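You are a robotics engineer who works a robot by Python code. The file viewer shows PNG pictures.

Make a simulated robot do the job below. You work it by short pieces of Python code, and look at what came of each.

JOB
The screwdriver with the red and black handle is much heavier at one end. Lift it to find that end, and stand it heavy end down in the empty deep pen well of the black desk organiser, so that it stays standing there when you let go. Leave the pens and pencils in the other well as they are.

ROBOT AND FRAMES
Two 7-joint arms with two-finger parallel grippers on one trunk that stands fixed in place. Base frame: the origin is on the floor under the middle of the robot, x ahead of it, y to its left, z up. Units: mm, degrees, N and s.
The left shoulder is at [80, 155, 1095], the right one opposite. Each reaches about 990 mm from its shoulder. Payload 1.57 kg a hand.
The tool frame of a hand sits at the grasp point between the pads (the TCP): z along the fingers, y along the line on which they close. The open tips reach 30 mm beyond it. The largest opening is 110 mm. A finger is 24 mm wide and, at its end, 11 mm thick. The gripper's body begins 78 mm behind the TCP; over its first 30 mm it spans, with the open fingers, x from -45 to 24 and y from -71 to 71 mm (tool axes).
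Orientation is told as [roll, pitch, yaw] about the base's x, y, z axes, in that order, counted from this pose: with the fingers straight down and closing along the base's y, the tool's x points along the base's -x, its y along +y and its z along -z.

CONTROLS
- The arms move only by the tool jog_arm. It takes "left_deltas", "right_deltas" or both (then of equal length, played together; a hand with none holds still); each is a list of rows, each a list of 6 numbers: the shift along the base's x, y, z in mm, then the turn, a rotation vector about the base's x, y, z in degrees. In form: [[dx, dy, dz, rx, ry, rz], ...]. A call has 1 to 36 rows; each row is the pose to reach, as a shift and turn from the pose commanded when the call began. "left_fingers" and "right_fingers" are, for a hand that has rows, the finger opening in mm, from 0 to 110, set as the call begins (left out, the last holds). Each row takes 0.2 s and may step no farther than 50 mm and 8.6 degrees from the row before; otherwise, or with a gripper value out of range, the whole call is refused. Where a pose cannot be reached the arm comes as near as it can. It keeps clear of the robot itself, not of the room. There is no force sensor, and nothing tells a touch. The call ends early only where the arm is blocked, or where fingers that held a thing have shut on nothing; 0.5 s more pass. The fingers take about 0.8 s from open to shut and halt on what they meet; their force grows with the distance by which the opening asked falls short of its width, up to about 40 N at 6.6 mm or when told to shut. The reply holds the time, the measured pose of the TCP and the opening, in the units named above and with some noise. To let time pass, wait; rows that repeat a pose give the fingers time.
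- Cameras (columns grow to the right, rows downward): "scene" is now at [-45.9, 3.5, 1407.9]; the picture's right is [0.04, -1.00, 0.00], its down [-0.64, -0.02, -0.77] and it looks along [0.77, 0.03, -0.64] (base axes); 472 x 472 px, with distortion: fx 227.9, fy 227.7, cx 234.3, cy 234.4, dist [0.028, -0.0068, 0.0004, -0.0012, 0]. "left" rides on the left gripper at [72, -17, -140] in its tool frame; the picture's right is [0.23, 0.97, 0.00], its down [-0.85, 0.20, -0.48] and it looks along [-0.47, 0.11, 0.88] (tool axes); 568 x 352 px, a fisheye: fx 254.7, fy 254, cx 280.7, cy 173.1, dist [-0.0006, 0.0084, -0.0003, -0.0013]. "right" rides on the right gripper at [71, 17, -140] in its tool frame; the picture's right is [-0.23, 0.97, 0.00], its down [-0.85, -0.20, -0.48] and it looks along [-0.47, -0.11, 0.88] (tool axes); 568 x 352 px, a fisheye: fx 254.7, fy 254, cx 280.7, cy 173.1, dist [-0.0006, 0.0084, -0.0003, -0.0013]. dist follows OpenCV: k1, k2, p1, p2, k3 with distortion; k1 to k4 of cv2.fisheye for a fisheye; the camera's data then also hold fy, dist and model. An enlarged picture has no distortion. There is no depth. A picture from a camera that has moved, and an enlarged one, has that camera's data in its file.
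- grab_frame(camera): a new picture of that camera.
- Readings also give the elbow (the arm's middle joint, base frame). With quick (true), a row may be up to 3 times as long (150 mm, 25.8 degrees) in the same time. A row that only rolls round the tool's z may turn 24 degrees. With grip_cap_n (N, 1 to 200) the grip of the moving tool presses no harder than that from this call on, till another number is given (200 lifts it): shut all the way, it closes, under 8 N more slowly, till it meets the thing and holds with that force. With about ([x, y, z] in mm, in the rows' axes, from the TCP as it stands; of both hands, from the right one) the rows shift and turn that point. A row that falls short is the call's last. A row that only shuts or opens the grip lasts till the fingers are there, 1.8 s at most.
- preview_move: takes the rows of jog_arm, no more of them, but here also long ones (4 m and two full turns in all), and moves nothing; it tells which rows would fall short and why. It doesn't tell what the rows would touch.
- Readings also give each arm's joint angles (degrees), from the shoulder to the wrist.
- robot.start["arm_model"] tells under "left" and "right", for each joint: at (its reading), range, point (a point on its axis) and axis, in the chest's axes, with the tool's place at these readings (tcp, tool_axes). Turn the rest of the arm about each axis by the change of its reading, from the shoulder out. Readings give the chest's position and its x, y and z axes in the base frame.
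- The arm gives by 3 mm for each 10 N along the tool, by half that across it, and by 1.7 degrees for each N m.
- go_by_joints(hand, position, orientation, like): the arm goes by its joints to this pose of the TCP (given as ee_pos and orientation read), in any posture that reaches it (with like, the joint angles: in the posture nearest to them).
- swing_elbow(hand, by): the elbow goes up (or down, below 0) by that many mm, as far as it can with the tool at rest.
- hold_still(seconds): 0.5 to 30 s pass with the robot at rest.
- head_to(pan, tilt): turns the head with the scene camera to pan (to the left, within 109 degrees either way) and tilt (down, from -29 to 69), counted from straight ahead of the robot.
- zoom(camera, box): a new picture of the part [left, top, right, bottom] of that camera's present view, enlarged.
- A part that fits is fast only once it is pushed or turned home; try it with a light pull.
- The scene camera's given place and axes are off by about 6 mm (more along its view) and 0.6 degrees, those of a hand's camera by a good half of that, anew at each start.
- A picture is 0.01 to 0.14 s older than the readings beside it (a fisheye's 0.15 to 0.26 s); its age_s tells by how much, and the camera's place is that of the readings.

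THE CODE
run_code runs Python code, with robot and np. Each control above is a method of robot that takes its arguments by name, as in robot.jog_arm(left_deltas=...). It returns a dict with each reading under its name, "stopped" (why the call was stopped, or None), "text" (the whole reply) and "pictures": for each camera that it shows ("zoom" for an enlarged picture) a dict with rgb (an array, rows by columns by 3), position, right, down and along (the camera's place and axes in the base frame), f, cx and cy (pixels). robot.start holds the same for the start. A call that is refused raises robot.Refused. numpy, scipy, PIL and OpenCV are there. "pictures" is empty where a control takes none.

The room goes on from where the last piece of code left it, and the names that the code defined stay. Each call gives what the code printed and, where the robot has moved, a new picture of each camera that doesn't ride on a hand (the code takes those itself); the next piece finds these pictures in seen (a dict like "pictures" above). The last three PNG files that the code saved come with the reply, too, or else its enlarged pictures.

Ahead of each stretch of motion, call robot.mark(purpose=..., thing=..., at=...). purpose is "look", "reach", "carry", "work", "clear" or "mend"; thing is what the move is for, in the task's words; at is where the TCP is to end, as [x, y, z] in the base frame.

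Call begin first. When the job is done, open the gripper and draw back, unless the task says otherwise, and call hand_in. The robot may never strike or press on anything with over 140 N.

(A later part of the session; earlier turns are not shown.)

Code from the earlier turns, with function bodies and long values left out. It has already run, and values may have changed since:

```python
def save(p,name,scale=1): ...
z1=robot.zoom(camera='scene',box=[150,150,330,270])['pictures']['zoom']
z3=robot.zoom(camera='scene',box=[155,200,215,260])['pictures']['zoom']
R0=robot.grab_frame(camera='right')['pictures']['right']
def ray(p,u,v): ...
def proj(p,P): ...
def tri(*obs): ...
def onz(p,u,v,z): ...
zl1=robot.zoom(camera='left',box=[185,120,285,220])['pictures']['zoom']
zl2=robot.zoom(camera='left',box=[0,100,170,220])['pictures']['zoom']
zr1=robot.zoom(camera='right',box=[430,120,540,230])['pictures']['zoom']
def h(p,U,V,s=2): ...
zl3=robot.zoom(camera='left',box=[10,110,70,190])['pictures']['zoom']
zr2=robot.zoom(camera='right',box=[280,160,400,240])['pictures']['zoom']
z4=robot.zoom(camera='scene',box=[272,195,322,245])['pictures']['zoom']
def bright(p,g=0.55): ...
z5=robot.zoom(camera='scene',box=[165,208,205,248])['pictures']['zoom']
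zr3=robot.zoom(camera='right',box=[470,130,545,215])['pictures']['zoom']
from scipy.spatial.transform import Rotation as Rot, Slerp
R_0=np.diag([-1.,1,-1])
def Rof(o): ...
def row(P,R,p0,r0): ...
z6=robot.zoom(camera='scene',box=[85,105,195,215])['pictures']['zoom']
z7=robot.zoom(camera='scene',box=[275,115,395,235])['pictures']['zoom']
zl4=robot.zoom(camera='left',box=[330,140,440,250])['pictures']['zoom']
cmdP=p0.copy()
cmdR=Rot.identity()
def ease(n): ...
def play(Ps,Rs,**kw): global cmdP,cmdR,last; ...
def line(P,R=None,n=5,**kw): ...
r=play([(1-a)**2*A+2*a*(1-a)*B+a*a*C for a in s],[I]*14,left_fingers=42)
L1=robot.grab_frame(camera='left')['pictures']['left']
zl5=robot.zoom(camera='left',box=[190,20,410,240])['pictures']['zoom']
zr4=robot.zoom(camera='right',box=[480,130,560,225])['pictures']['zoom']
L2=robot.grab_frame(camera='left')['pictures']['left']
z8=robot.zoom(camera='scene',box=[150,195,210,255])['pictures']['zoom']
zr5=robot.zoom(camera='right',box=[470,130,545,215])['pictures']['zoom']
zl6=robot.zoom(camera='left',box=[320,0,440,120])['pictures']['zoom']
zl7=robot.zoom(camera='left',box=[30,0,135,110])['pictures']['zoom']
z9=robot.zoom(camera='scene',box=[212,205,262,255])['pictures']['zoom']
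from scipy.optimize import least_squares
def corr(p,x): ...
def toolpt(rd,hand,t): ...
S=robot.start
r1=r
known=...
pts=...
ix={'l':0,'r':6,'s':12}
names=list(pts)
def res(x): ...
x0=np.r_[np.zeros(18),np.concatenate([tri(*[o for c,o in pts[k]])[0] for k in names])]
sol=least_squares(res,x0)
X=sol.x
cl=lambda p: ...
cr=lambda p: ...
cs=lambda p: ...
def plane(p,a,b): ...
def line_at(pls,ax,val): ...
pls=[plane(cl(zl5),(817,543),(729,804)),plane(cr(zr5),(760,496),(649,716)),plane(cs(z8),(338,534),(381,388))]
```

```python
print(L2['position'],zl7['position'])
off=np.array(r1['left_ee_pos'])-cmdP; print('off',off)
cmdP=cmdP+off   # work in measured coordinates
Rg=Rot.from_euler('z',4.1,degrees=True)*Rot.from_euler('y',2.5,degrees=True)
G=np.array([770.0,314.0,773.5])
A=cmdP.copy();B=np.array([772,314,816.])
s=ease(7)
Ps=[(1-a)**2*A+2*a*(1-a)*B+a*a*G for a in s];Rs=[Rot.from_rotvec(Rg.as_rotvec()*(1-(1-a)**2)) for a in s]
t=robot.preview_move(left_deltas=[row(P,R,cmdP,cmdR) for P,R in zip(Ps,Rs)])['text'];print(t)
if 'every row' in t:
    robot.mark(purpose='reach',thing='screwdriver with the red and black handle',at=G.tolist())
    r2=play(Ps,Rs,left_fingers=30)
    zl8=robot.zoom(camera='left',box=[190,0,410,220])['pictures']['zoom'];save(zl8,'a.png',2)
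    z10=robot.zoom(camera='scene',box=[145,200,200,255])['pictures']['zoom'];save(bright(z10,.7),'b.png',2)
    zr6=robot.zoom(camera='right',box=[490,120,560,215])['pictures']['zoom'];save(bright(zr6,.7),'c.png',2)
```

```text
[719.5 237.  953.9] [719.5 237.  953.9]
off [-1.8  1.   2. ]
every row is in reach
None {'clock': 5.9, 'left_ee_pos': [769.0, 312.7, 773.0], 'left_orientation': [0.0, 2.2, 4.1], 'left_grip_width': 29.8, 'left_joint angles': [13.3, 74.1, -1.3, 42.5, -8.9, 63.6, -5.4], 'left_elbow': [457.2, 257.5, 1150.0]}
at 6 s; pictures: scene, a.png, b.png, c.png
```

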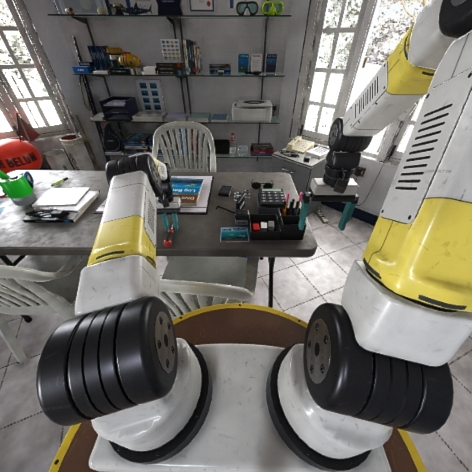

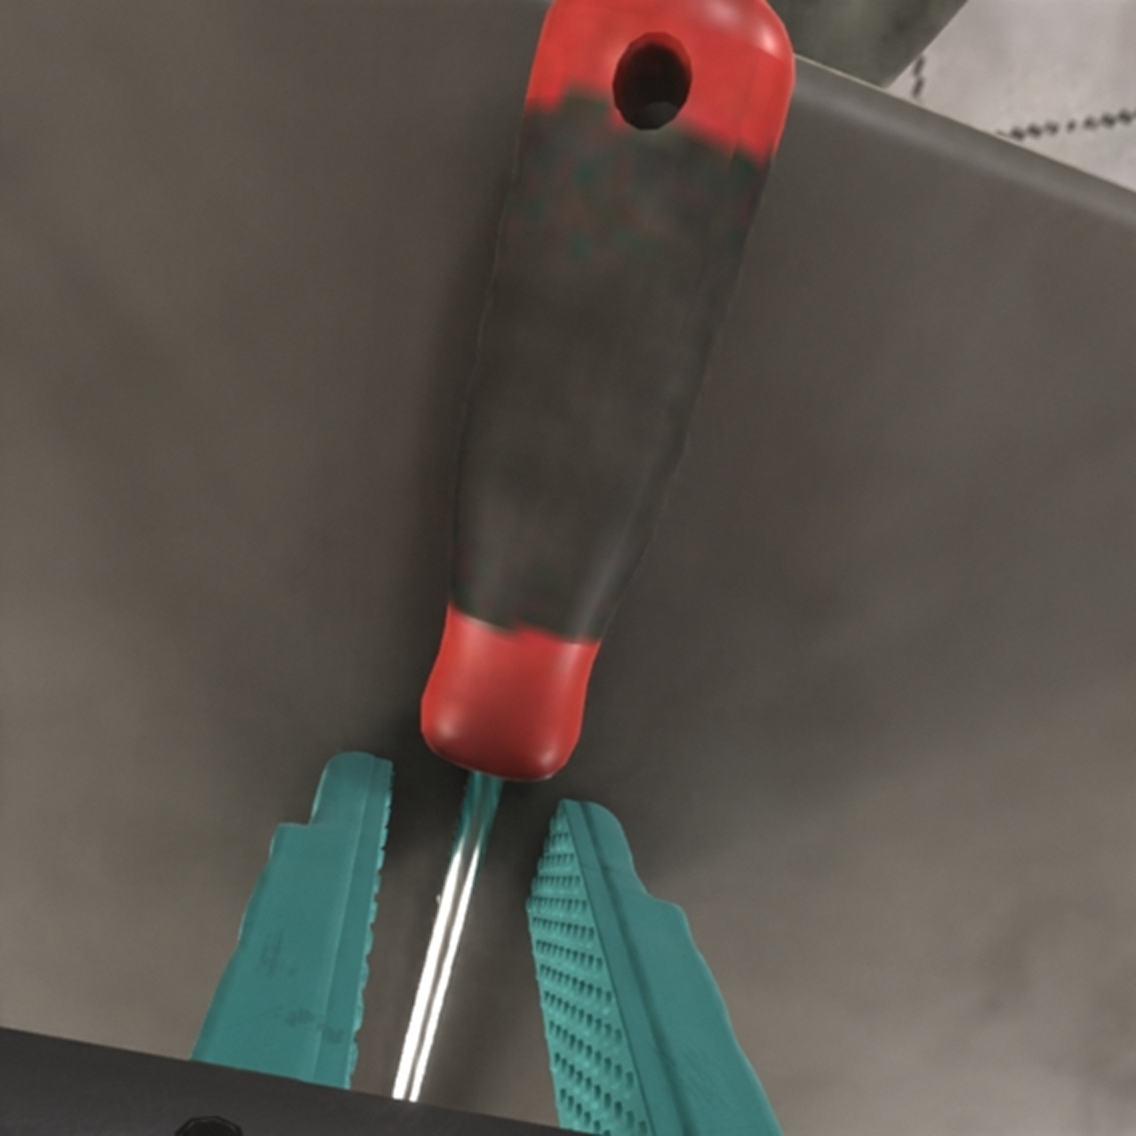

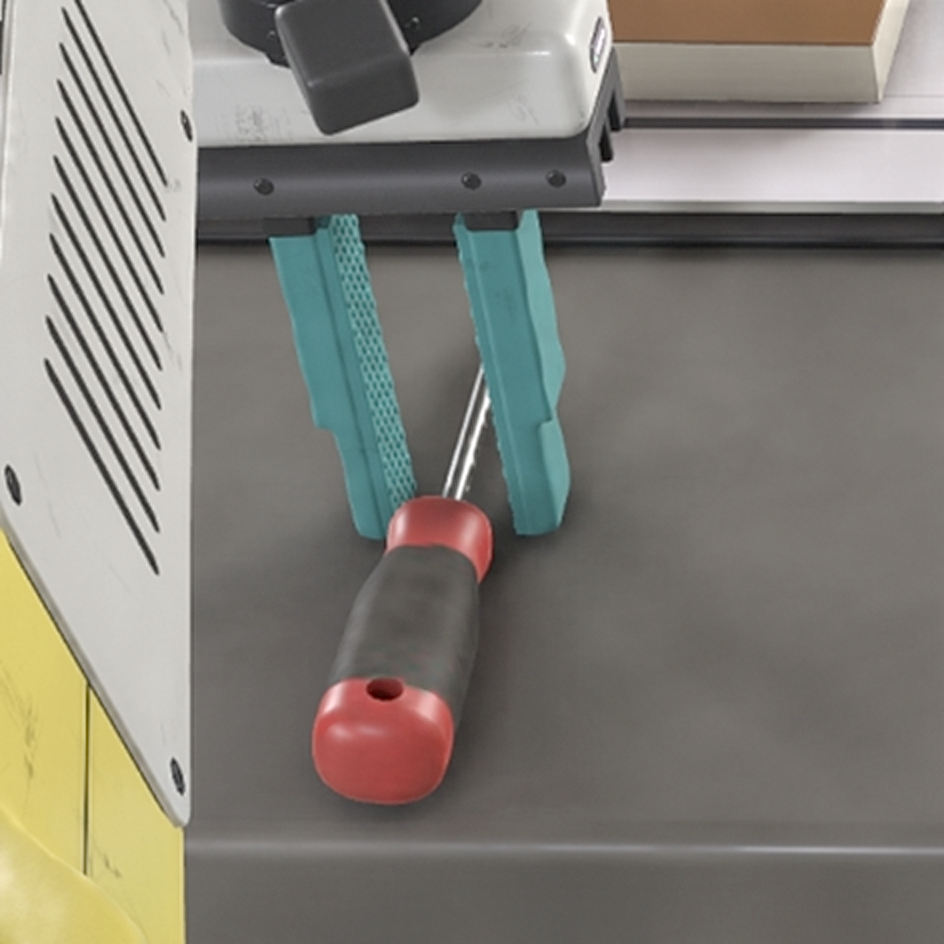

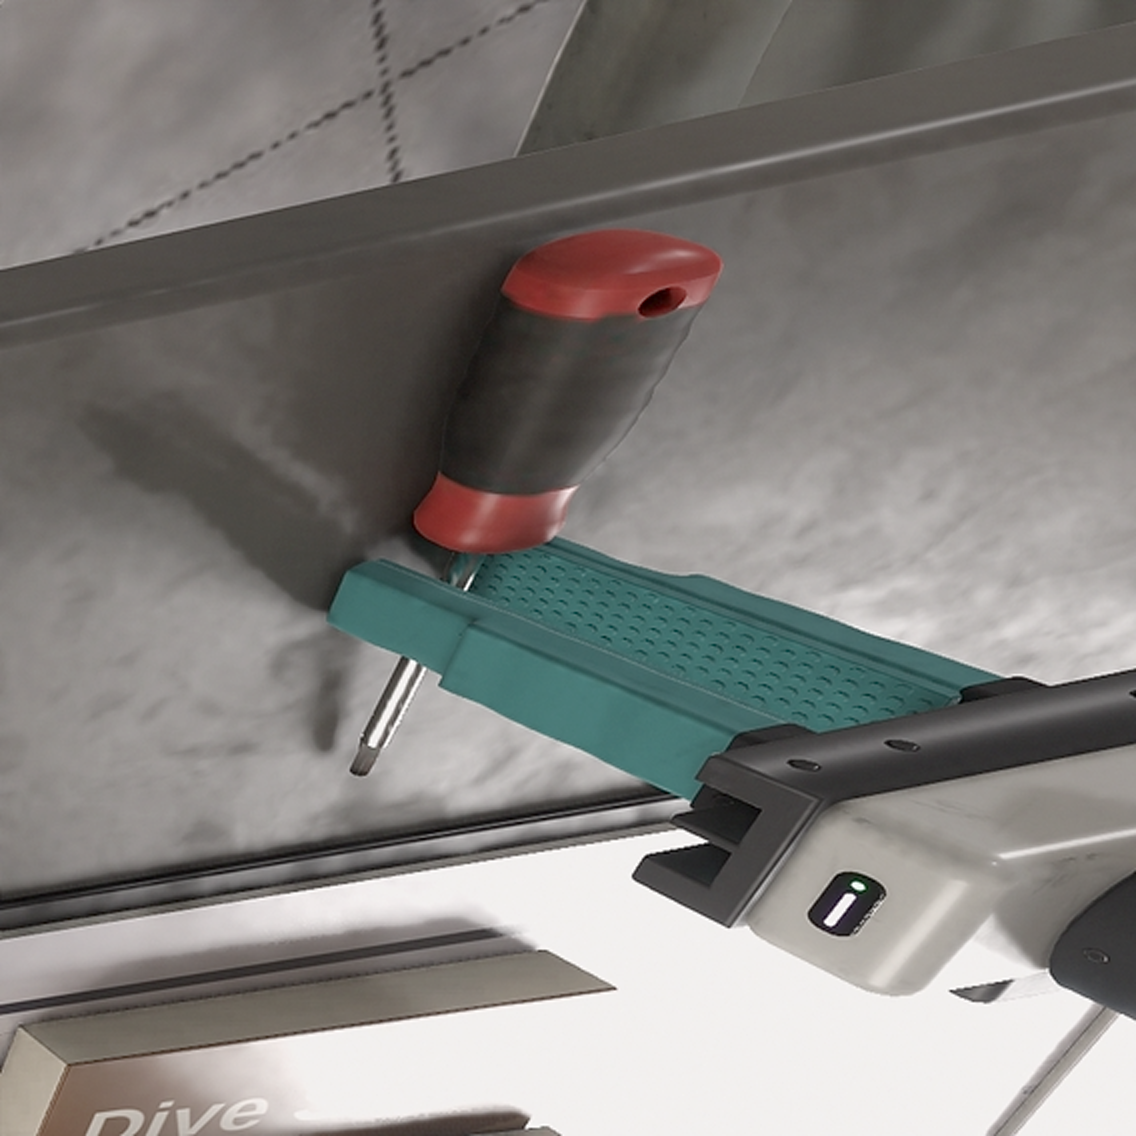

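```python
def totool(rd,P): return (R_0@Rof(rd['left_orientation']).as_matrix().T@(np.array(P)-np.array(rd['left_ee_pos']))).round(1)
for zz in (755,762): print(totool(r2,onz(*h(cl(zl8),487,772),zz)))
print('root',tri(h(cl(zl8),487,772),h(cl(zl5),817,541)),'hole',tri(h(cl(zl8),652,81),h(cl(zl6),619,179),h(cr(zr6),662,301)))
robot.mark(purpose='reach',thing='screwdriver with the red and black handle',at=G.tolist())
r3=play([cmdP],[cmdR],left_fingers=0,grip_cap_n=2)
zl9=robot.zoom(camera='left',box=[190,0,410,220])['pictures']['zoom'];save(zl9,'a.png',2)
zr7=robot.zoom(camera='right',box=[490,120,560,215])['pictures']['zoom'];save(bright(zr7,.7),'c.png',2)
```

```text
[13.8  1.7 18.5]
[16.2  1.  11.6]
root (array([754.1, 313.3, 752.8]), [0.9, 0.9]) hole (array([665.3, 304.6, 769.7]), [1.5, 0.8, 1.3])
None {'clock': 7.8, 'left_ee_pos': [769.5, 312.9, 773.3], 'left_orientation': [-0.1, 2.6, 4.1], 'left_grip_width': 6.2, 'left_joint angles': [13.3, 74.6, -1.3, 41.4, -8.8, 64.5, -5.5], 'left_elbow': [458.8, 253.6, 1145.6]}
at 8 s; pictures: scene, a.png, c.png
```

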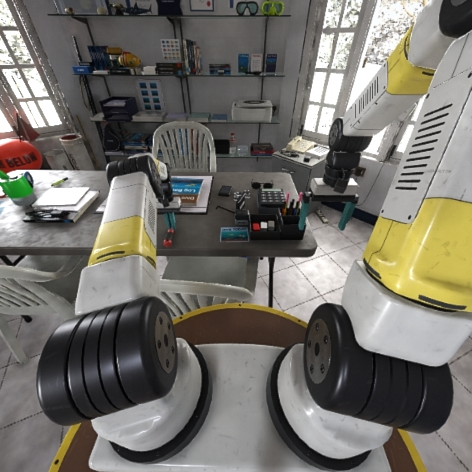

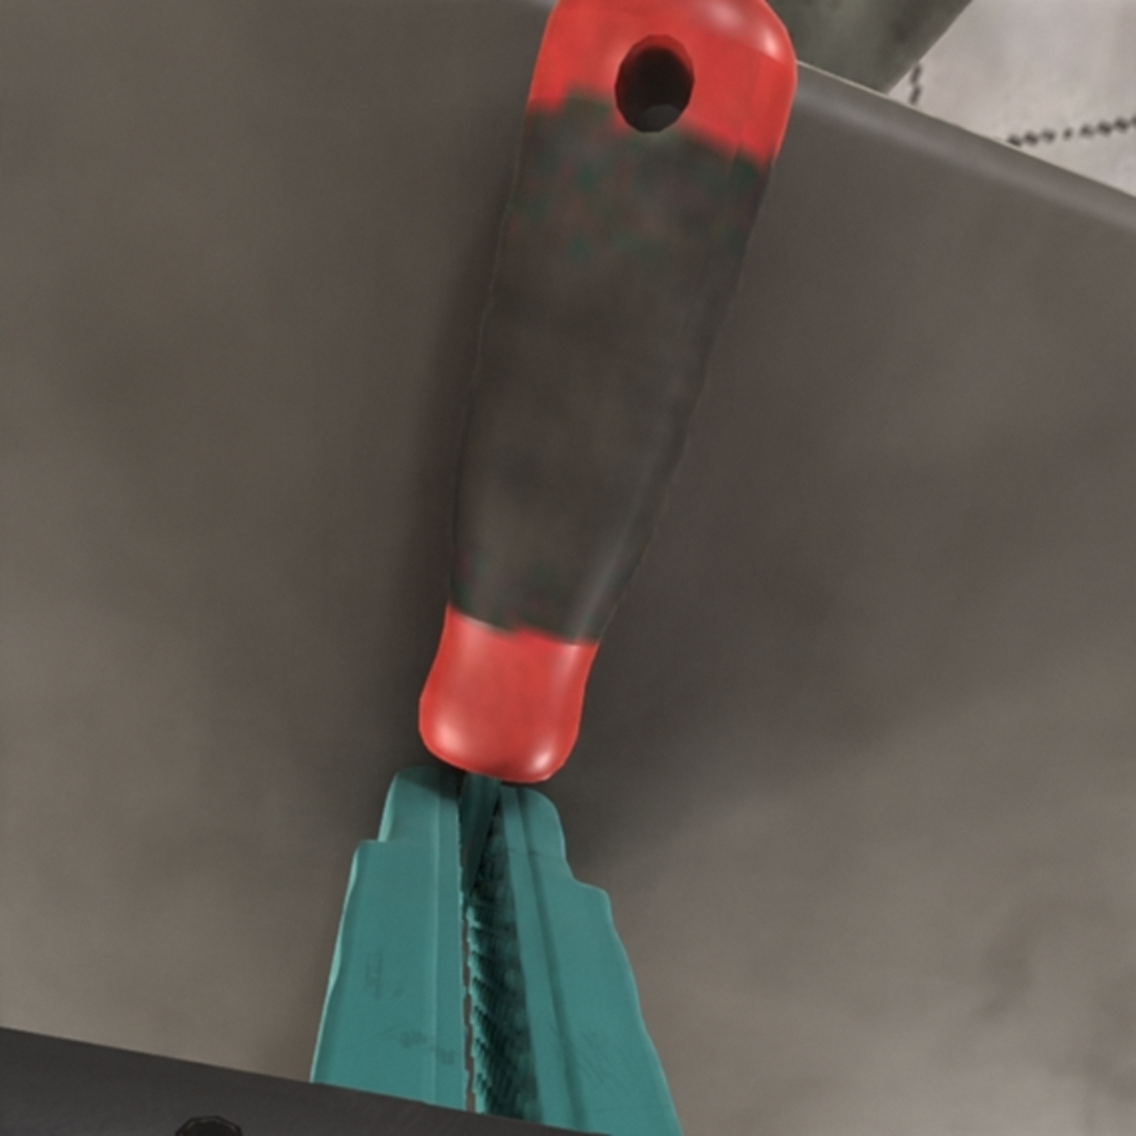

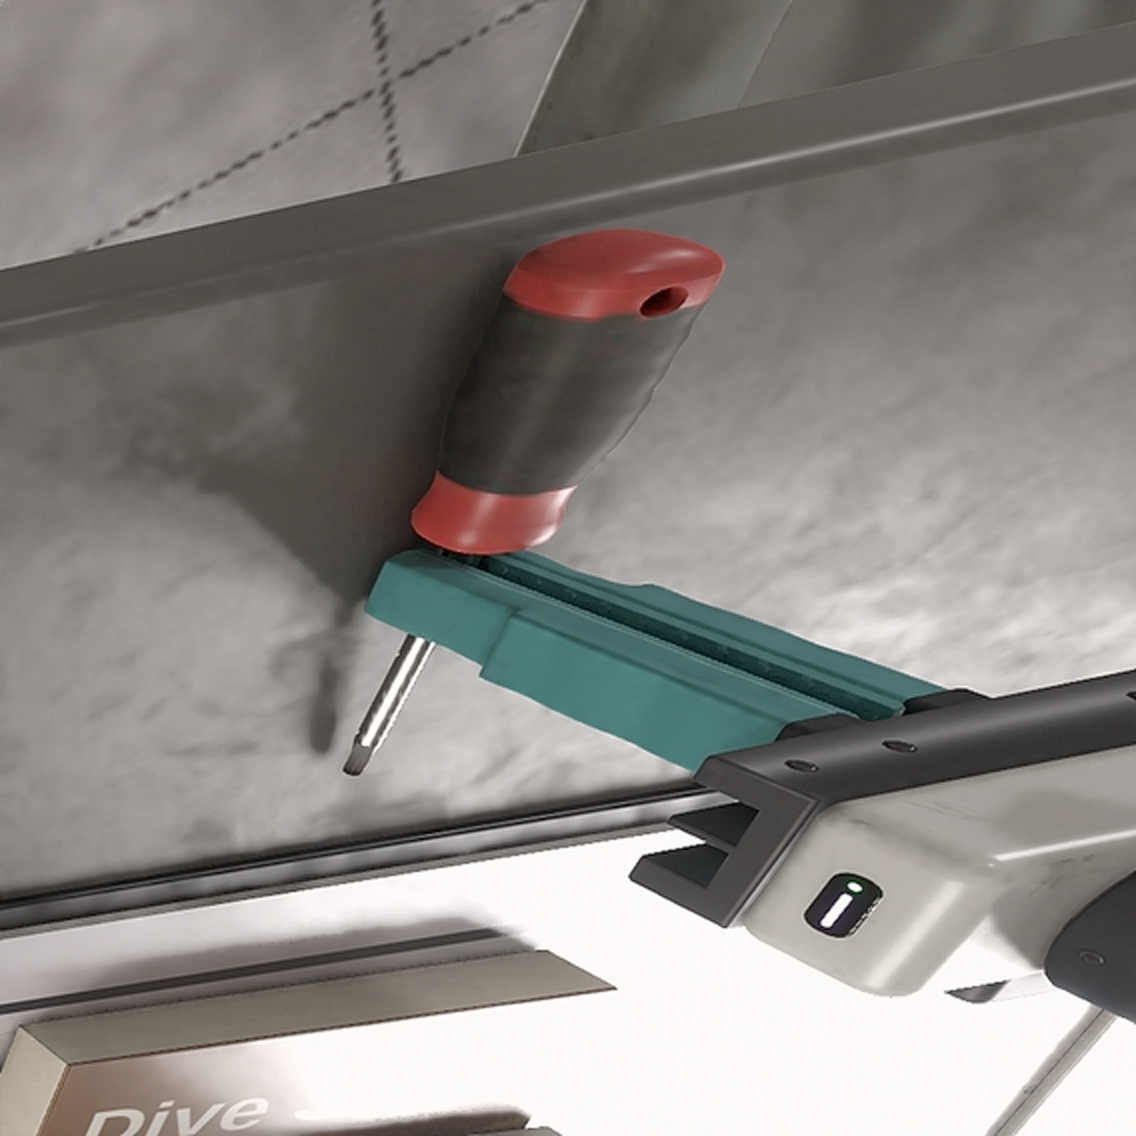

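```python
T=cmdP+[0,0,15]
robot.mark(purpose='work',thing='screwdriver with the red and black handle: lift it to find the heavy end',at=T.tolist())
r4=line(T,n=3)
zl10=robot.zoom(camera='left',box=[190,0,410,220])['pictures']['zoom'];save(zl10,'a.png',2)
z11=robot.zoom(camera='scene',box=[145,200,200,255])['pictures']['zoom'];save(bright(z11,.7),'b.png',2)
zr8=robot.zoom(camera='right',box=[490,120,560,215])['pictures']['zoom'];save(bright(zr8,.7),'c.png',2)
```

```text
None {'clock': 8.9, 'left_ee_pos': [769.3, 313.5, 788.1], 'left_orientation': [-0.1, 2.6, 4.1], 'left_grip_width': 6.2, 'left_joint angles': [13.0, 72.5, -1.3, 43.1, -8.8, 64.9, -5.4], 'left_elbow': [456.8, 254.2, 1161.7]}
at 9 s; pictures: scene, a.png, b.png, c.png
```

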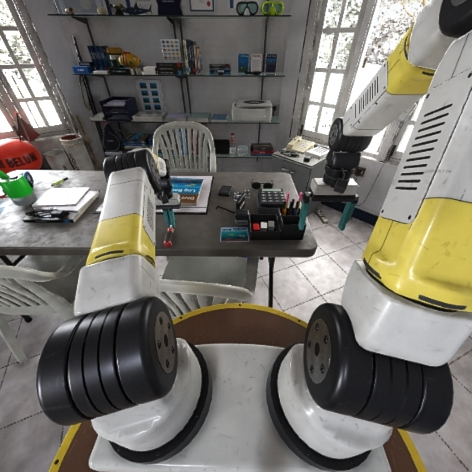

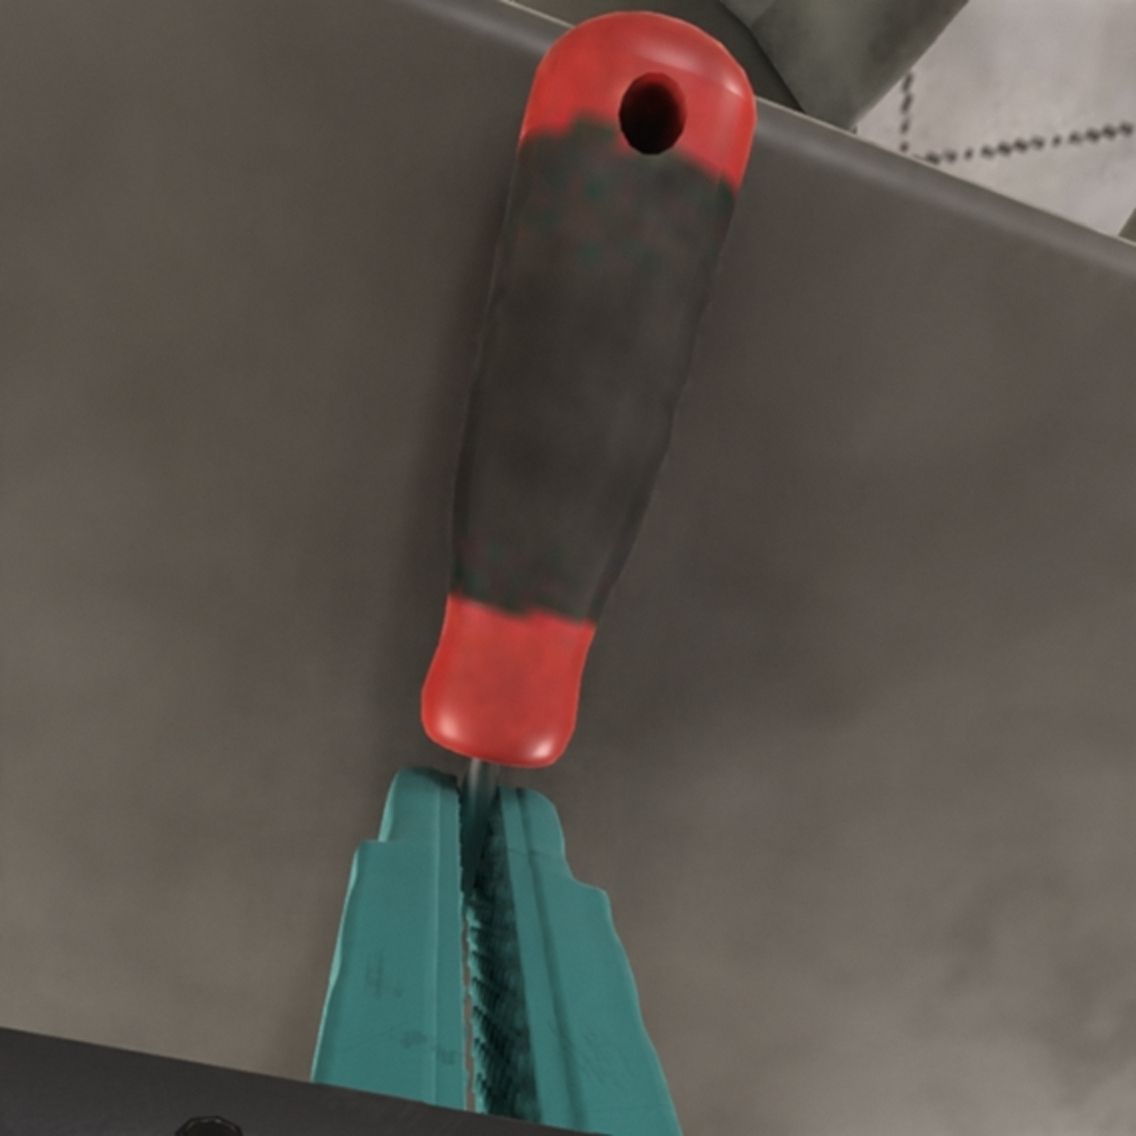

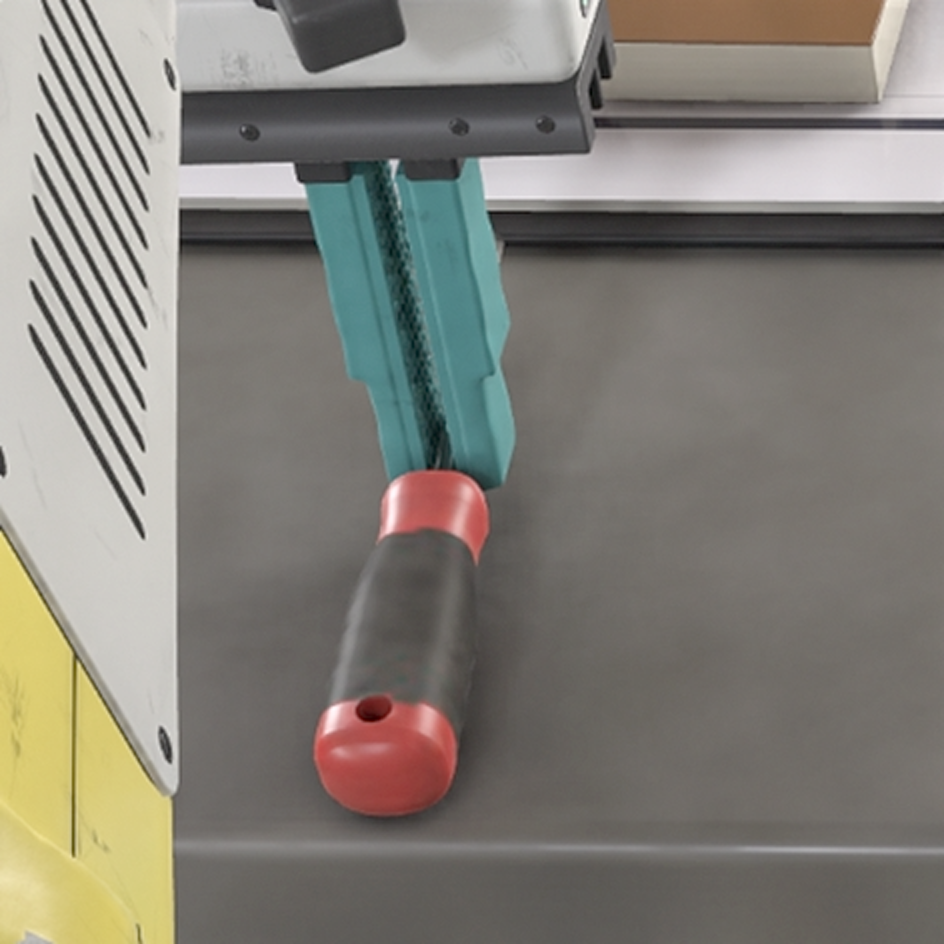

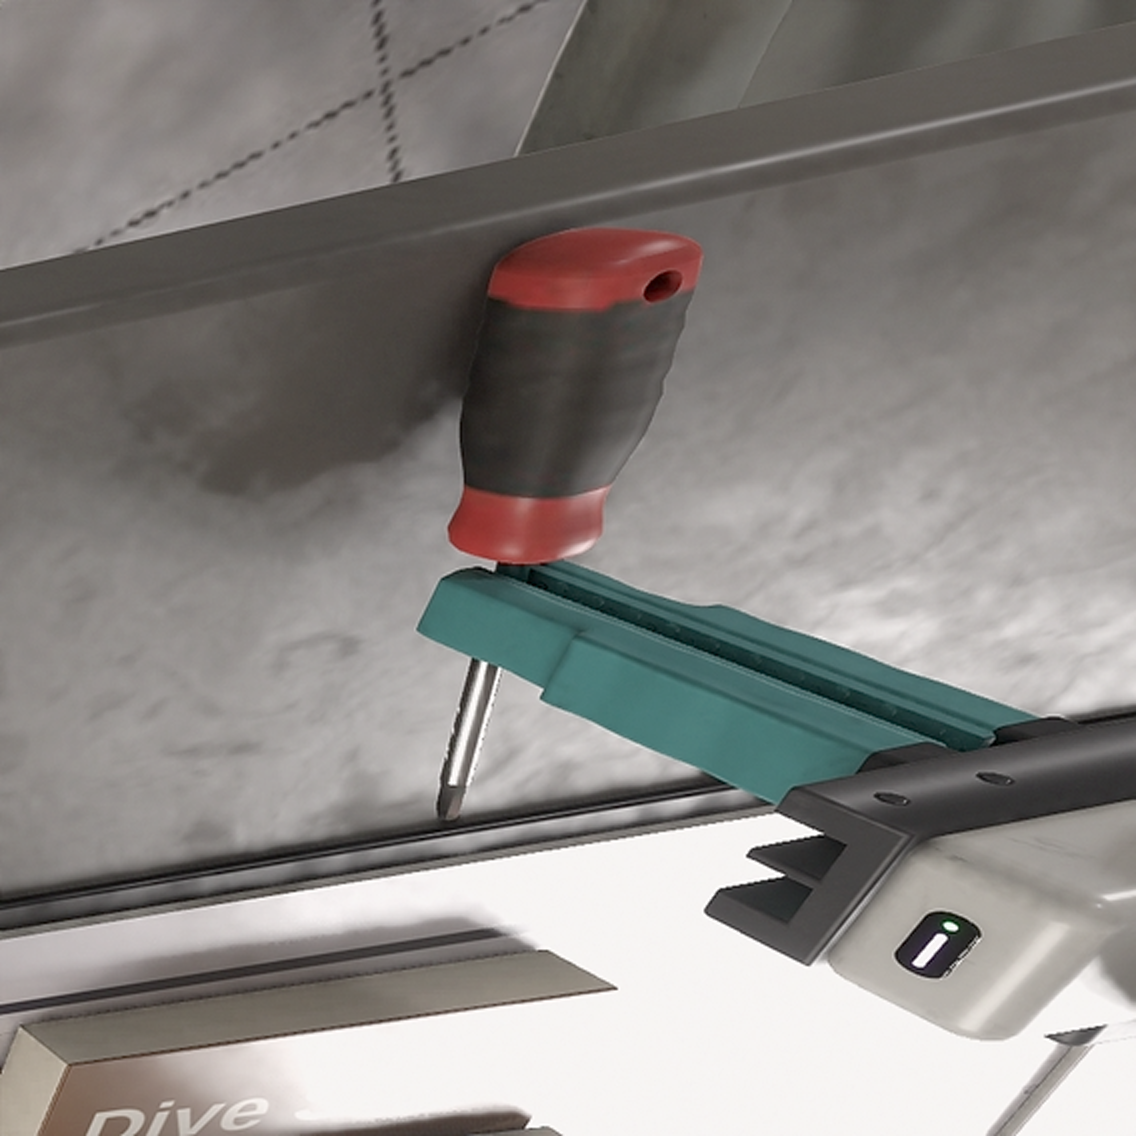

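```python
def toolM(rd): return Rof(rd['left_orientation']).as_matrix()@R_0
def on_mid(rd,p,U,V):
    o,d=ray(*h(p,U,V));n=toolM(rd)[:,1];P=o+d*((np.array(rd['left_ee_pos'])-o)@n)/(d@n);return totool(rd,P)
print('before',on_mid(r3,cr(zr7),421,640),on_mid(r3,cr(zr7),367,745),on_mid(r3,cr(zr7),352,773),on_mid(r3,cr(zr7),487,525),on_mid(r3,cr(zr7),614,268))
print('after',on_mid(r4,cr(zr8),486,663),on_mid(r4,cr(zr8),455,786),on_mid(r4,cr(zr8),447,819),on_mid(r4,cr(zr8),525,533),on_mid(r4,cr(zr8),597,265))
print('hole',tri(h(cl(zl10),652,113),h(cr(zr8),663,285),h(cs(z11),374,708)))
def on_toolz(rd,p,U,V,zt):
    o,d=ray(*h(p,U,V));n=toolM(rd)[:,2];P=o+d*((np.array(rd['left_ee_pos'])-o)@n+zt)/(d@n);return totool(rd,P)
print('butt',on_toolz(r4,cl(zl10),650,12,36),'collar end',on_toolz(r4,cl(zl10),485,760,20))
zo=robot.zoom(camera='scene',box=[272,195,322,245])['pictures']['zoom']
print('organiser diff',np.abs(zo['rgb'].astype(int)-z4['rgb']).mean())
save(bright(zo),'a.png',2)
```

```text
before [-22.2   0.   21.9] [-69.1   0.   22.4] [-82.6   0.   22.7] [24.8  0.  20. ] [111.2  -0.   20.2]
after [-21.5  -0.   20. ] [-68.9  -0.   12.4] [-82.3  -0.   10.2] [25.4 -0.  26.2] [110.1  -0.   39. ]
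hole (array([662.1, 307.1, 766.4]), [1.0, 1.4, 0.9])
butt [117.4  -1.3  36. ] collar end [16.8  0.2 20. ]
organiser diff 3.3987300105333715
at 9 s; pictures: a.png
```

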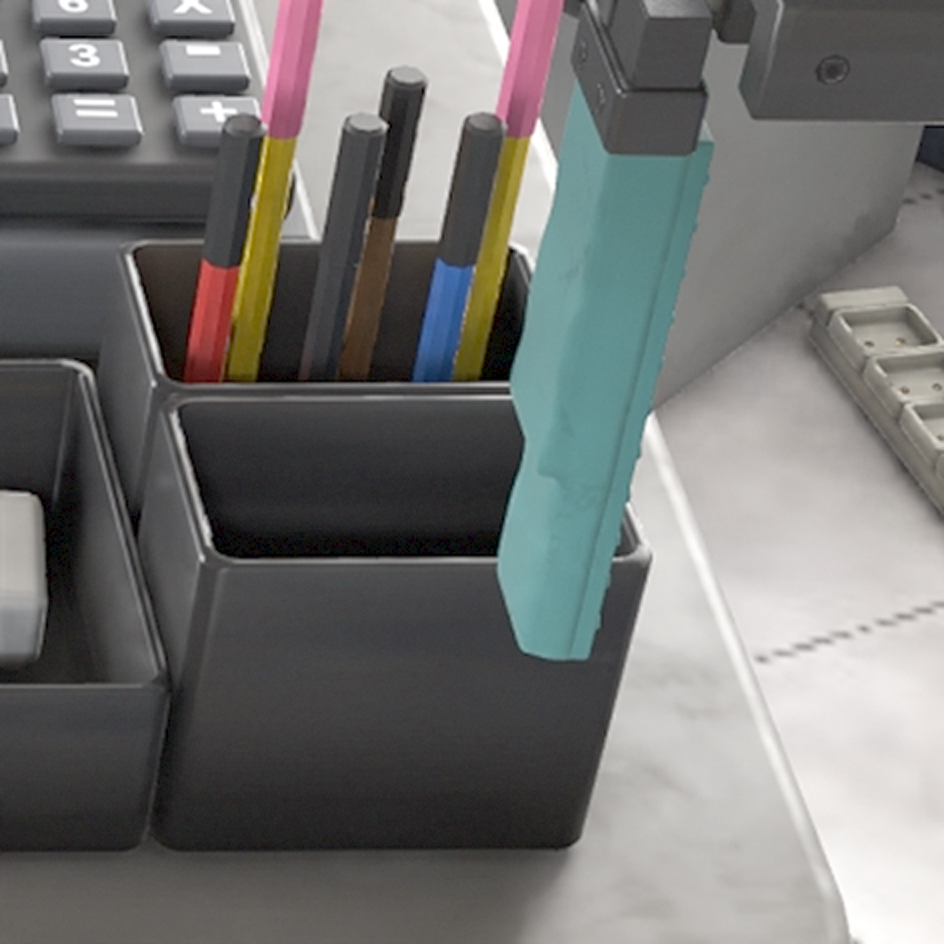

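```python
ax_t=np.array([np.cos(np.radians(8.5)),0,np.sin(np.radians(8.5))]) # tip->butt in tool
butt_t=np.array([119.5,0,40.5]);tip_t=np.array([-82.3,0,10.2])
c,s_=np.cos(np.radians(2.6)),np.sin(np.radians(2.6));ex=np.array([c,s_,0]);ey=np.array([-s_,c,0]);ez=np.array([0,0,1.])
corner=np.array([718.5,-268.5,0])
def placeR(ax_t,yaw=-62,lean=5):
    Rv=Rot.from_euler('z',yaw,degrees=True)*Rot.from_euler('y',-81.5,degrees=True)
    up=ez-np.tan(np.radians(lean))*(ex+ey);up/=np.linalg.norm(up)
    cur=-(Rv.as_matrix()@R_0@ax_t);v=np.cross(cur,up)
    return Rot.from_rotvec(v/np.linalg.norm(v)*np.arcsin(np.linalg.norm(v)))*Rv
def W(P,R,t): return np.array(P)+R.as_matrix()@R_0@np.array(t,float)
Rp=placeR(ax_t)
H=corner+30*ex+40*ey+850*ez-W([0,0,0],Rp,butt_t)
print(H,Rp.as_euler('xyz',degrees=True))
n=26;s=ease(n)
A=cmdP.copy();B=np.array([755,305,990.]);C=H+[0,130,75]
Ps=[(1-a)**3*A+3*a*(1-a)**2*B+3*a*a*(1-a)*C+a**3*H for a in s]
u=np.clip((s-.05)/.9,0,1);u=0.5*u+0.5*(3*u*u-2*u**3)
rv=(Rp*cmdR.inv()).as_rotvec();Rs=[Rot.from_rotvec(rv*a)*cmdR for a in u]
pp,pr=cmdP,cmdR
for P,R in zip(Ps,Rs):
    print(P.round(),'butt',W(P,R,butt_t).round(),'wrist',W(P,R,[0,0,-243]).round(),round(np.linalg.norm(P-pp),1),round(np.degrees((R*pr.inv()).magnitude()),1));pp,pr=P,R
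Fp=corner+25*ex+25*ey+743*ez-W([0,0,0],Rp,butt_t)
pv=robot.preview_move(left_deltas=[row(P,R,cmdP,cmdR) for P,R in zip(Ps+[Fp,W(Fp,Rp,[-30,0,-120])],Rs+[Rp,Rp])]);print({k:v for k,v in pv.items() if k!='pictures'})
```

```text
[ 725.82250593 -218.71093634  974.15632907] [ 31.68185344 -77.27620148 -93.18669633]
[770. 314. 791.] butt [649. 305. 755.] wrist [ 780.  315. 1033.] 2.2 0.0
[769. 313. 797.] butt [648. 305. 762.] wrist [ 780.  314. 1040.] 6.5 0.0
[768. 312. 808.] butt [648. 303. 772.] wrist [ 779.  313. 1050.] 10.6 0.0
[767. 309. 822.] butt [647. 301. 786.] wrist [ 776.  310. 1065.] 14.4 0.4
[766. 303. 839.] butt [646. 297. 800.] wrist [ 768.  307. 1082.] 18.0 2.1
[764. 294. 858.] butt [645. 290. 814.] wrist [ 757.  302. 1101.] 21.4 2.9
[761. 280. 878.] butt [645. 280. 829.] wrist [ 743.  295. 1120.] 24.8 3.9
[759. 261. 899.] butt [646. 265. 842.] wrist [ 726.  285. 1139.] 28.4 5.0
[756. 237. 920.] butt [648. 244. 854.] wrist [ 706.  271. 1155.] 32.0 6.0
[753. 207. 939.] butt [652. 219. 864.] wrist [ 684.  256. 1167.] 35.6 7.0
[749. 172. 957.] butt [658. 188. 871.] wrist [ 662.  238. 1174.] 38.9 7.8
[746. 134. 972.] butt [666. 152. 876.] wrist [ 642.  218. 1175.] 41.5 8.4
[742.  93. 985.] butt [676. 112. 879.] wrist [ 625.  197. 1170.] 43.1 8.7
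[739.  51. 995.] butt [687.  68. 881.] wrist [ 611.  175. 1160.] 43.6 8.7
[ 736.    8. 1001.] butt [698.  24. 882.] wrist [ 602.  151. 1145.] 42.8 8.4
[ 733.  -32. 1005.] butt [709. -20. 881.] wrist [ 598.  127. 1127.] 40.9 7.8
[ 731.  -70. 1005.] butt [719. -62. 880.] wrist [ 596.  104. 1109.] 37.9 7.0
[ 729. -104. 1004.] butt [ 727. -100.  878.] wrist [ 598.   81. 1090.] 34.1 6.0
[ 728. -134. 1001.] butt [ 734. -134.  875.] wrist [ 601.   60. 1073.] 29.8 5.0
[ 727. -158.  996.] butt [ 739. -162.  871.] wrist [ 604.   42. 1057.] 25.2 3.9
[ 726. -178.  991.] butt [ 743. -185.  866.] wrist [ 607.   26. 1044.] 20.7 2.9
[ 726. -194.  986.] butt [ 746. -202.  861.] wrist [ 609.   14. 1032.] 16.3 2.1
[ 726. -205.  981.] butt [ 747. -214.  857.] wrist [ 610.    3. 1027.] 12.3 0.4
[ 726. -213.  977.] butt [ 747. -221.  853.] wrist [ 610.   -4. 1023.] 8.5 0.0
[ 726. -217.  975.] butt [ 747. -226.  851.] wrist [ 610.   -9. 1021.] 5.0 0.0
[ 726. -219.  974.] butt [ 747. -227.  850.] wrist [ 610.  -10. 1020.] 1.6 0.0
{'stopped': None, 'text': 'every row is in reach', 'every row is in reach': ''}
at 9 s; pictures: scene
```

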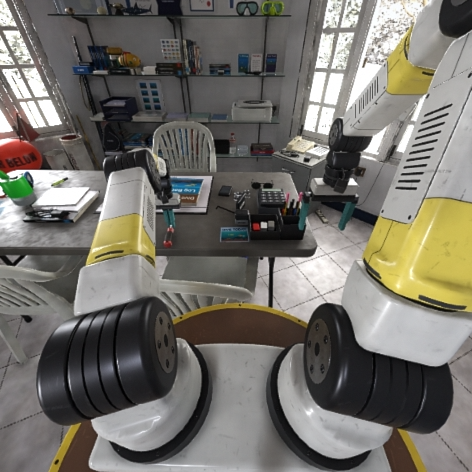

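```python
robot.mark(purpose='carry',thing='screwdriver with the red and black handle',at=Fp.round().tolist())
r5=play([cmdP],[cmdR],left_fingers=0,grip_cap_n=200)
zl11=robot.zoom(camera='left',box=[190,0,410,220])['pictures']['zoom'];save(zl11,'a.png',2)
def red(p):
    im=p['rgb'].astype(int);return (im[...,0]>im[...,1]+60)&(im[...,0]>im[...,2]+60)
iou=(red(zl11)&red(zl10)).sum()/(red(zl11)|red(zl10)).sum();print('iou',iou)
if iou>0.85 and 2<r5['left_grip_width']<6.15:
    n=29;s=ease(n)
    Ps=[(1-a)**3*A+3*a*(1-a)**2*B+3*a*a*(1-a)*C+a**3*H for a in s]
    u=np.clip((s-.05)/.9,0,1);u=0.5*u+0.5*(3*u*u-2*u**3)
    rv=(Rp*cmdR.inv()).as_rotvec();Rs=[Rot.from_rotvec(rv*a)*cmdR for a in u]
    r6=play(Ps,Rs);print(r6['text'])
    zl12=robot.zoom(camera='left',box=[190,0,410,220])['pictures']['zoom'];save(zl12,'a.png',2)
    z12=robot.zoom(camera='scene',box=[235,135,345,245])['pictures']['zoom'];save(bright(z12,.7),'b.png',2)
    zl13=robot.zoom(camera='left',box=[200,0,520,120])['pictures']['zoom'];save(bright(zl13,.7),'c.png',2)
```

```text
None {'clock': 9.6, 'left_ee_pos': [769.0, 313.4, 788.1], 'left_orientation': [-0.1, 2.7, 4.1], 'left_grip_width': 5.0, 'left_joint angles': [13.0, 72.6, -1.3, 43.0, -8.8, 65.0, -5.4], 'left_elbow': [456.8, 254.2, 1161.7]}
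iou 0.9507411023342505
None {'clock': 15.9, 'left_ee_pos': [726.0, -220.8, 973.6], 'left_orientation': [31.6, -77.3, -93.1], 'left_grip_width': 5.0, 'left_joint angles': [24.3, 82.3, 66.5, 95.2, -26.5, -9.3, -65.9], 'left_elbow': [450.1, 287.3, 1108.6]}
clock: 15.9
left_ee_pos: [726.0, -220.8, 973.6]
left_orientation: [31.6, -77.3, -93.1]
left_grip_width: 5.0
left_joint angles: [24.3, 82.3, 66.5, 95.2, -26.5, -9.3, -65.9]
left_elbow: [450.1, 287.3, 1108.6]
right_ee_pos: [520.1, -246.4, 992.8]
right_orientation: [-0.1, 0.1, 0.0]
right_grip_width: 110.0
right_joint angles: [7.6, 17.9, -1.4, 114.4, -11.9, 46.8, -0.8]
right_elbow: [237.4, -232.2, 1446.4]
left joints allow a turn about the tool's z of: [260.0, -360.0]
chest position: [84.4, -1.4, 1094.8]
chest axes: [[1.0, 0.0, -0.0037], [0.0, 1.0, 0.0003], [0.0037, -0.0003, 1.0]]
head pan, tilt: [2.1, 39.8]
at 16 s; pictures: scene, a.png, b.png, c.png
```

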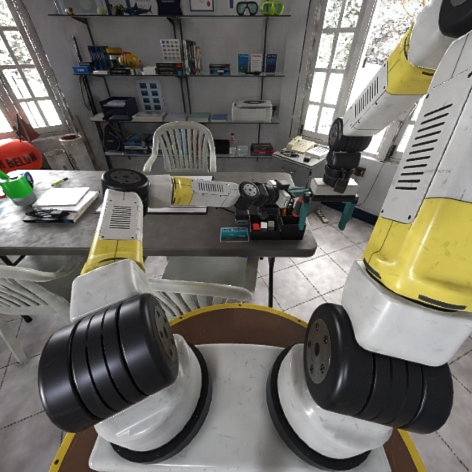

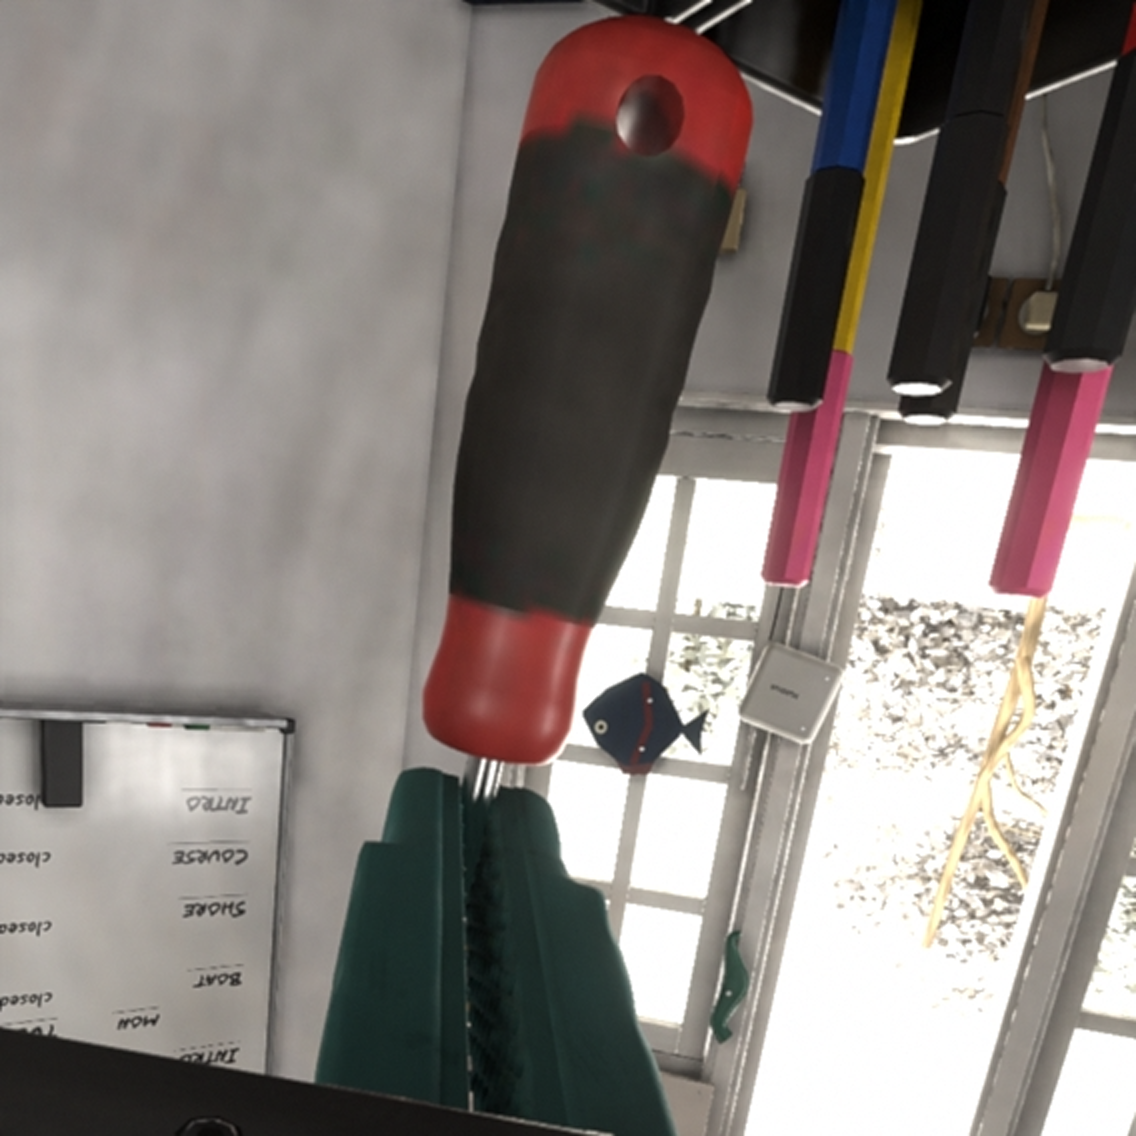

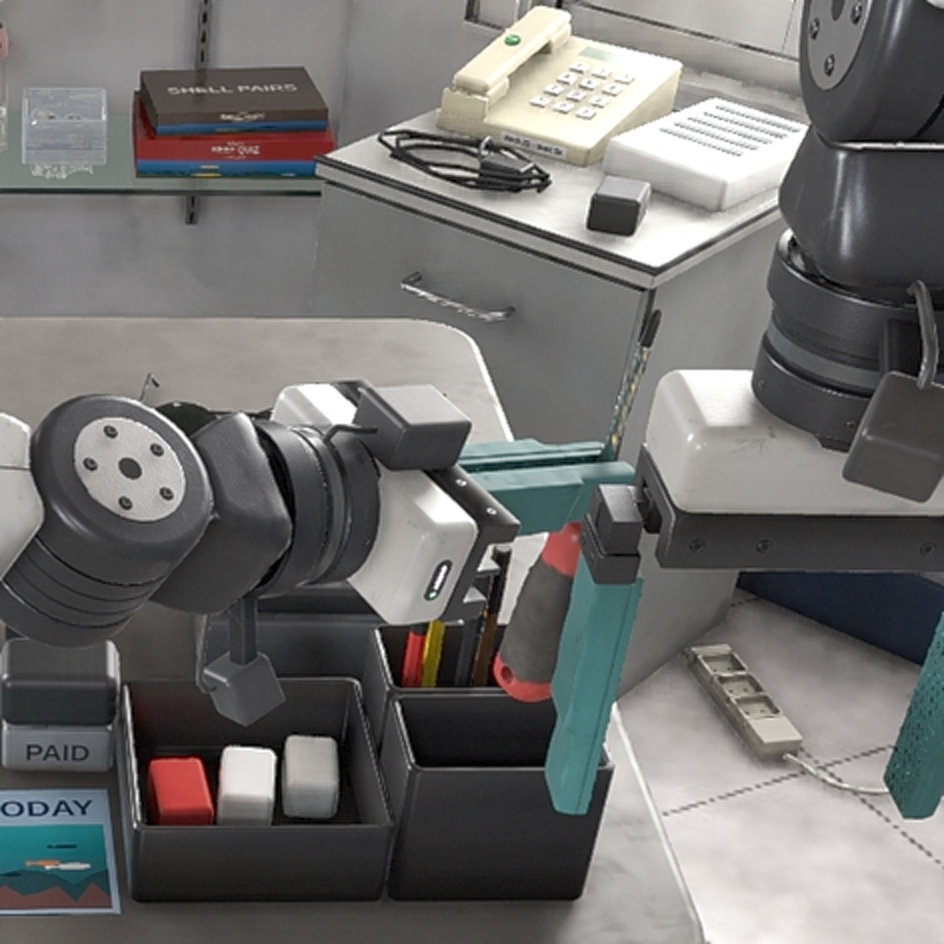

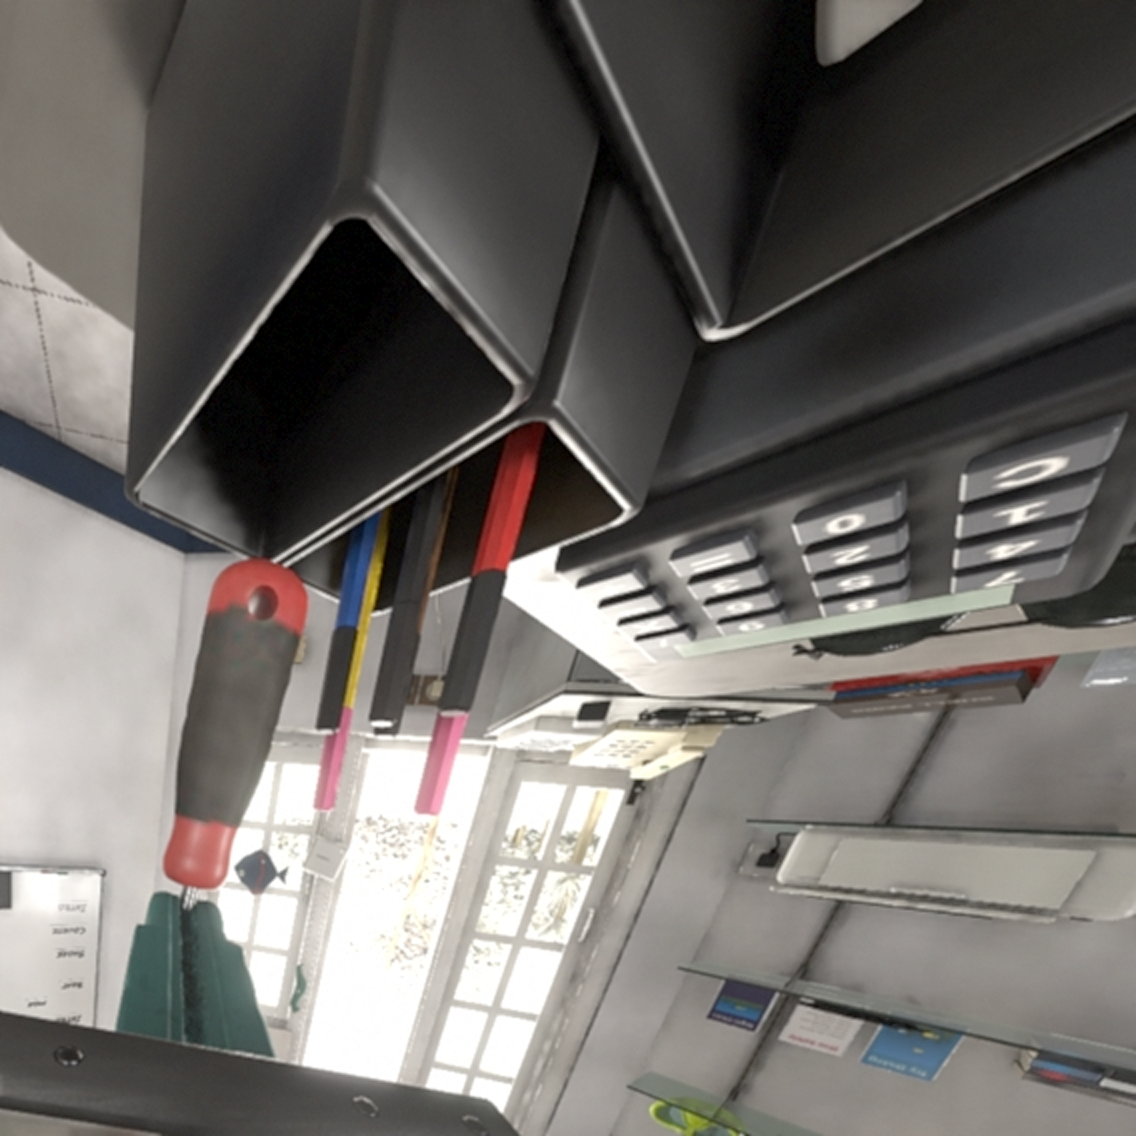

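```python
print('pens',tri(h(cl(zl12),1079,365),h(cs(zo),243,126),h(cl(zl3),385,845)),tri(h(cl(zl12),920,387),h(cs(zo),363,125),h(cl(zl3),246,822)),tri(h(cl(zl12),796,404),h(cs(zo),483,125),h(cl(zl3),102,801)))
near=[plane(cl(zl13),(330,228),(147,490)),plane(cs(zo),(225,558),(495,558)),plane(cl(zl3),(175,349),(590,417))]
far=[plane(cl(zl13),(508,403),(277,556)),plane(cs(zo),(185,402),(505,400)),plane(cl(zl3),(320,592),(705,648))]
left=[plane(cl(zl13),(372,222),(510,387)),plane(cs(zo),(175,412),(213,548)),plane(cl(zl3),(620,440),(712,640))]
print('near',line_at(near,1,-190),line_at(near,1,-250));print('far',line_at(far,1,-190),line_at(far,1,-250));print('left',line_at(left,0,725),line_at(left,0,765))
for zz in (823,825,827): print(zz,'right',onz(*h(cl(zl13),147,502),zz),onz(*h(cl(zl13),250,553),zz),onz(*h(cl(zl3),165,362),zz),onz(*h(cl(zl3),298,578),zz),onz(*h(cs(zo),634,540),zz))
print('tip',on_mid(r6,cs(z12),653,311),'pred',(proj(cs(z12),toolpt(r6,'left',tip_t))+.5)*2)
print('hole',tri(h(cl(zl12),650,115),h(cs(z12),506,675)),totool(r6,tri(h(cl(zl12),650,115),h(cs(z12),506,675))[0]),totool(r4,[662.1,307.1,766.4]))
print('butt',toolpt(r6,'left',butt_t),on_toolz(r6,cl(zl12),650,17,36))
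zl14=robot.zoom(camera='left',box=[240,0,380,60])['pictures']['zoom'];save(bright(zl14,.6),'a.png',2)
z13=robot.zoom(camera='scene',box=[270,168,330,228])['pictures']['zoom'];save(bright(z13,.7),'b.png',2)
print(zl14['position'],zl13['position'],zl12['position'])
```

```text
pens (array([ 793.7, -184.8,  886.3]), [3.6, 1.7, 2.5]) (array([ 793.9, -210.8,  886.5]), [2.9, 1.3, 2.3]) (array([ 794.6, -237.3,  886.5]), [2.4, 1.4, 1.9])
near [ 716.3 -190.   822.8] [ 720.2 -250.   821.2]
far [ 770.4 -190.   827.6] [ 774.5 -250.   826.2]
left [ 725.  -175.8  826.6] [ 765.  -174.   827.8]
823 right [ 726.2 -278.7  823. ] [ 772.8 -277.8  823. ] [ 721.8 -269.8  823. ] [ 774.1 -267.7  823. ] [ 723.8 -268.6  823. ]
825 right [ 724.6 -275.3  825. ] [ 770.4 -274.4  825. ] [ 720.6 -266.6  825. ] [ 772.6 -264.5  825. ] [ 721.2 -267.7  825. ]
827 right [ 723.1 -271.8  827. ] [ 767.9 -270.9  827. ] [ 719.5 -263.4  827. ] [ 771.1 -261.4  827. ] [ 718.5 -266.8  827. ]
tip [-79.9  -0.    6.8] pred [661.76229823 306.2201197 ]
hole (array([ 734. , -214.9,  867.1]), [2.0, 2.0]) [105.3  -2.5  18.7] [106.3   1.3  26.5]
butt [ 746.79130687 -229.31621618  849.44004019] [117.2  -2.6  36. ]
[644.6 -92.7 928. ] [644.6 -92.7 928. ] [644.6 -92.7 928. ]
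at 16 s; pictures: a.png, b.png
```

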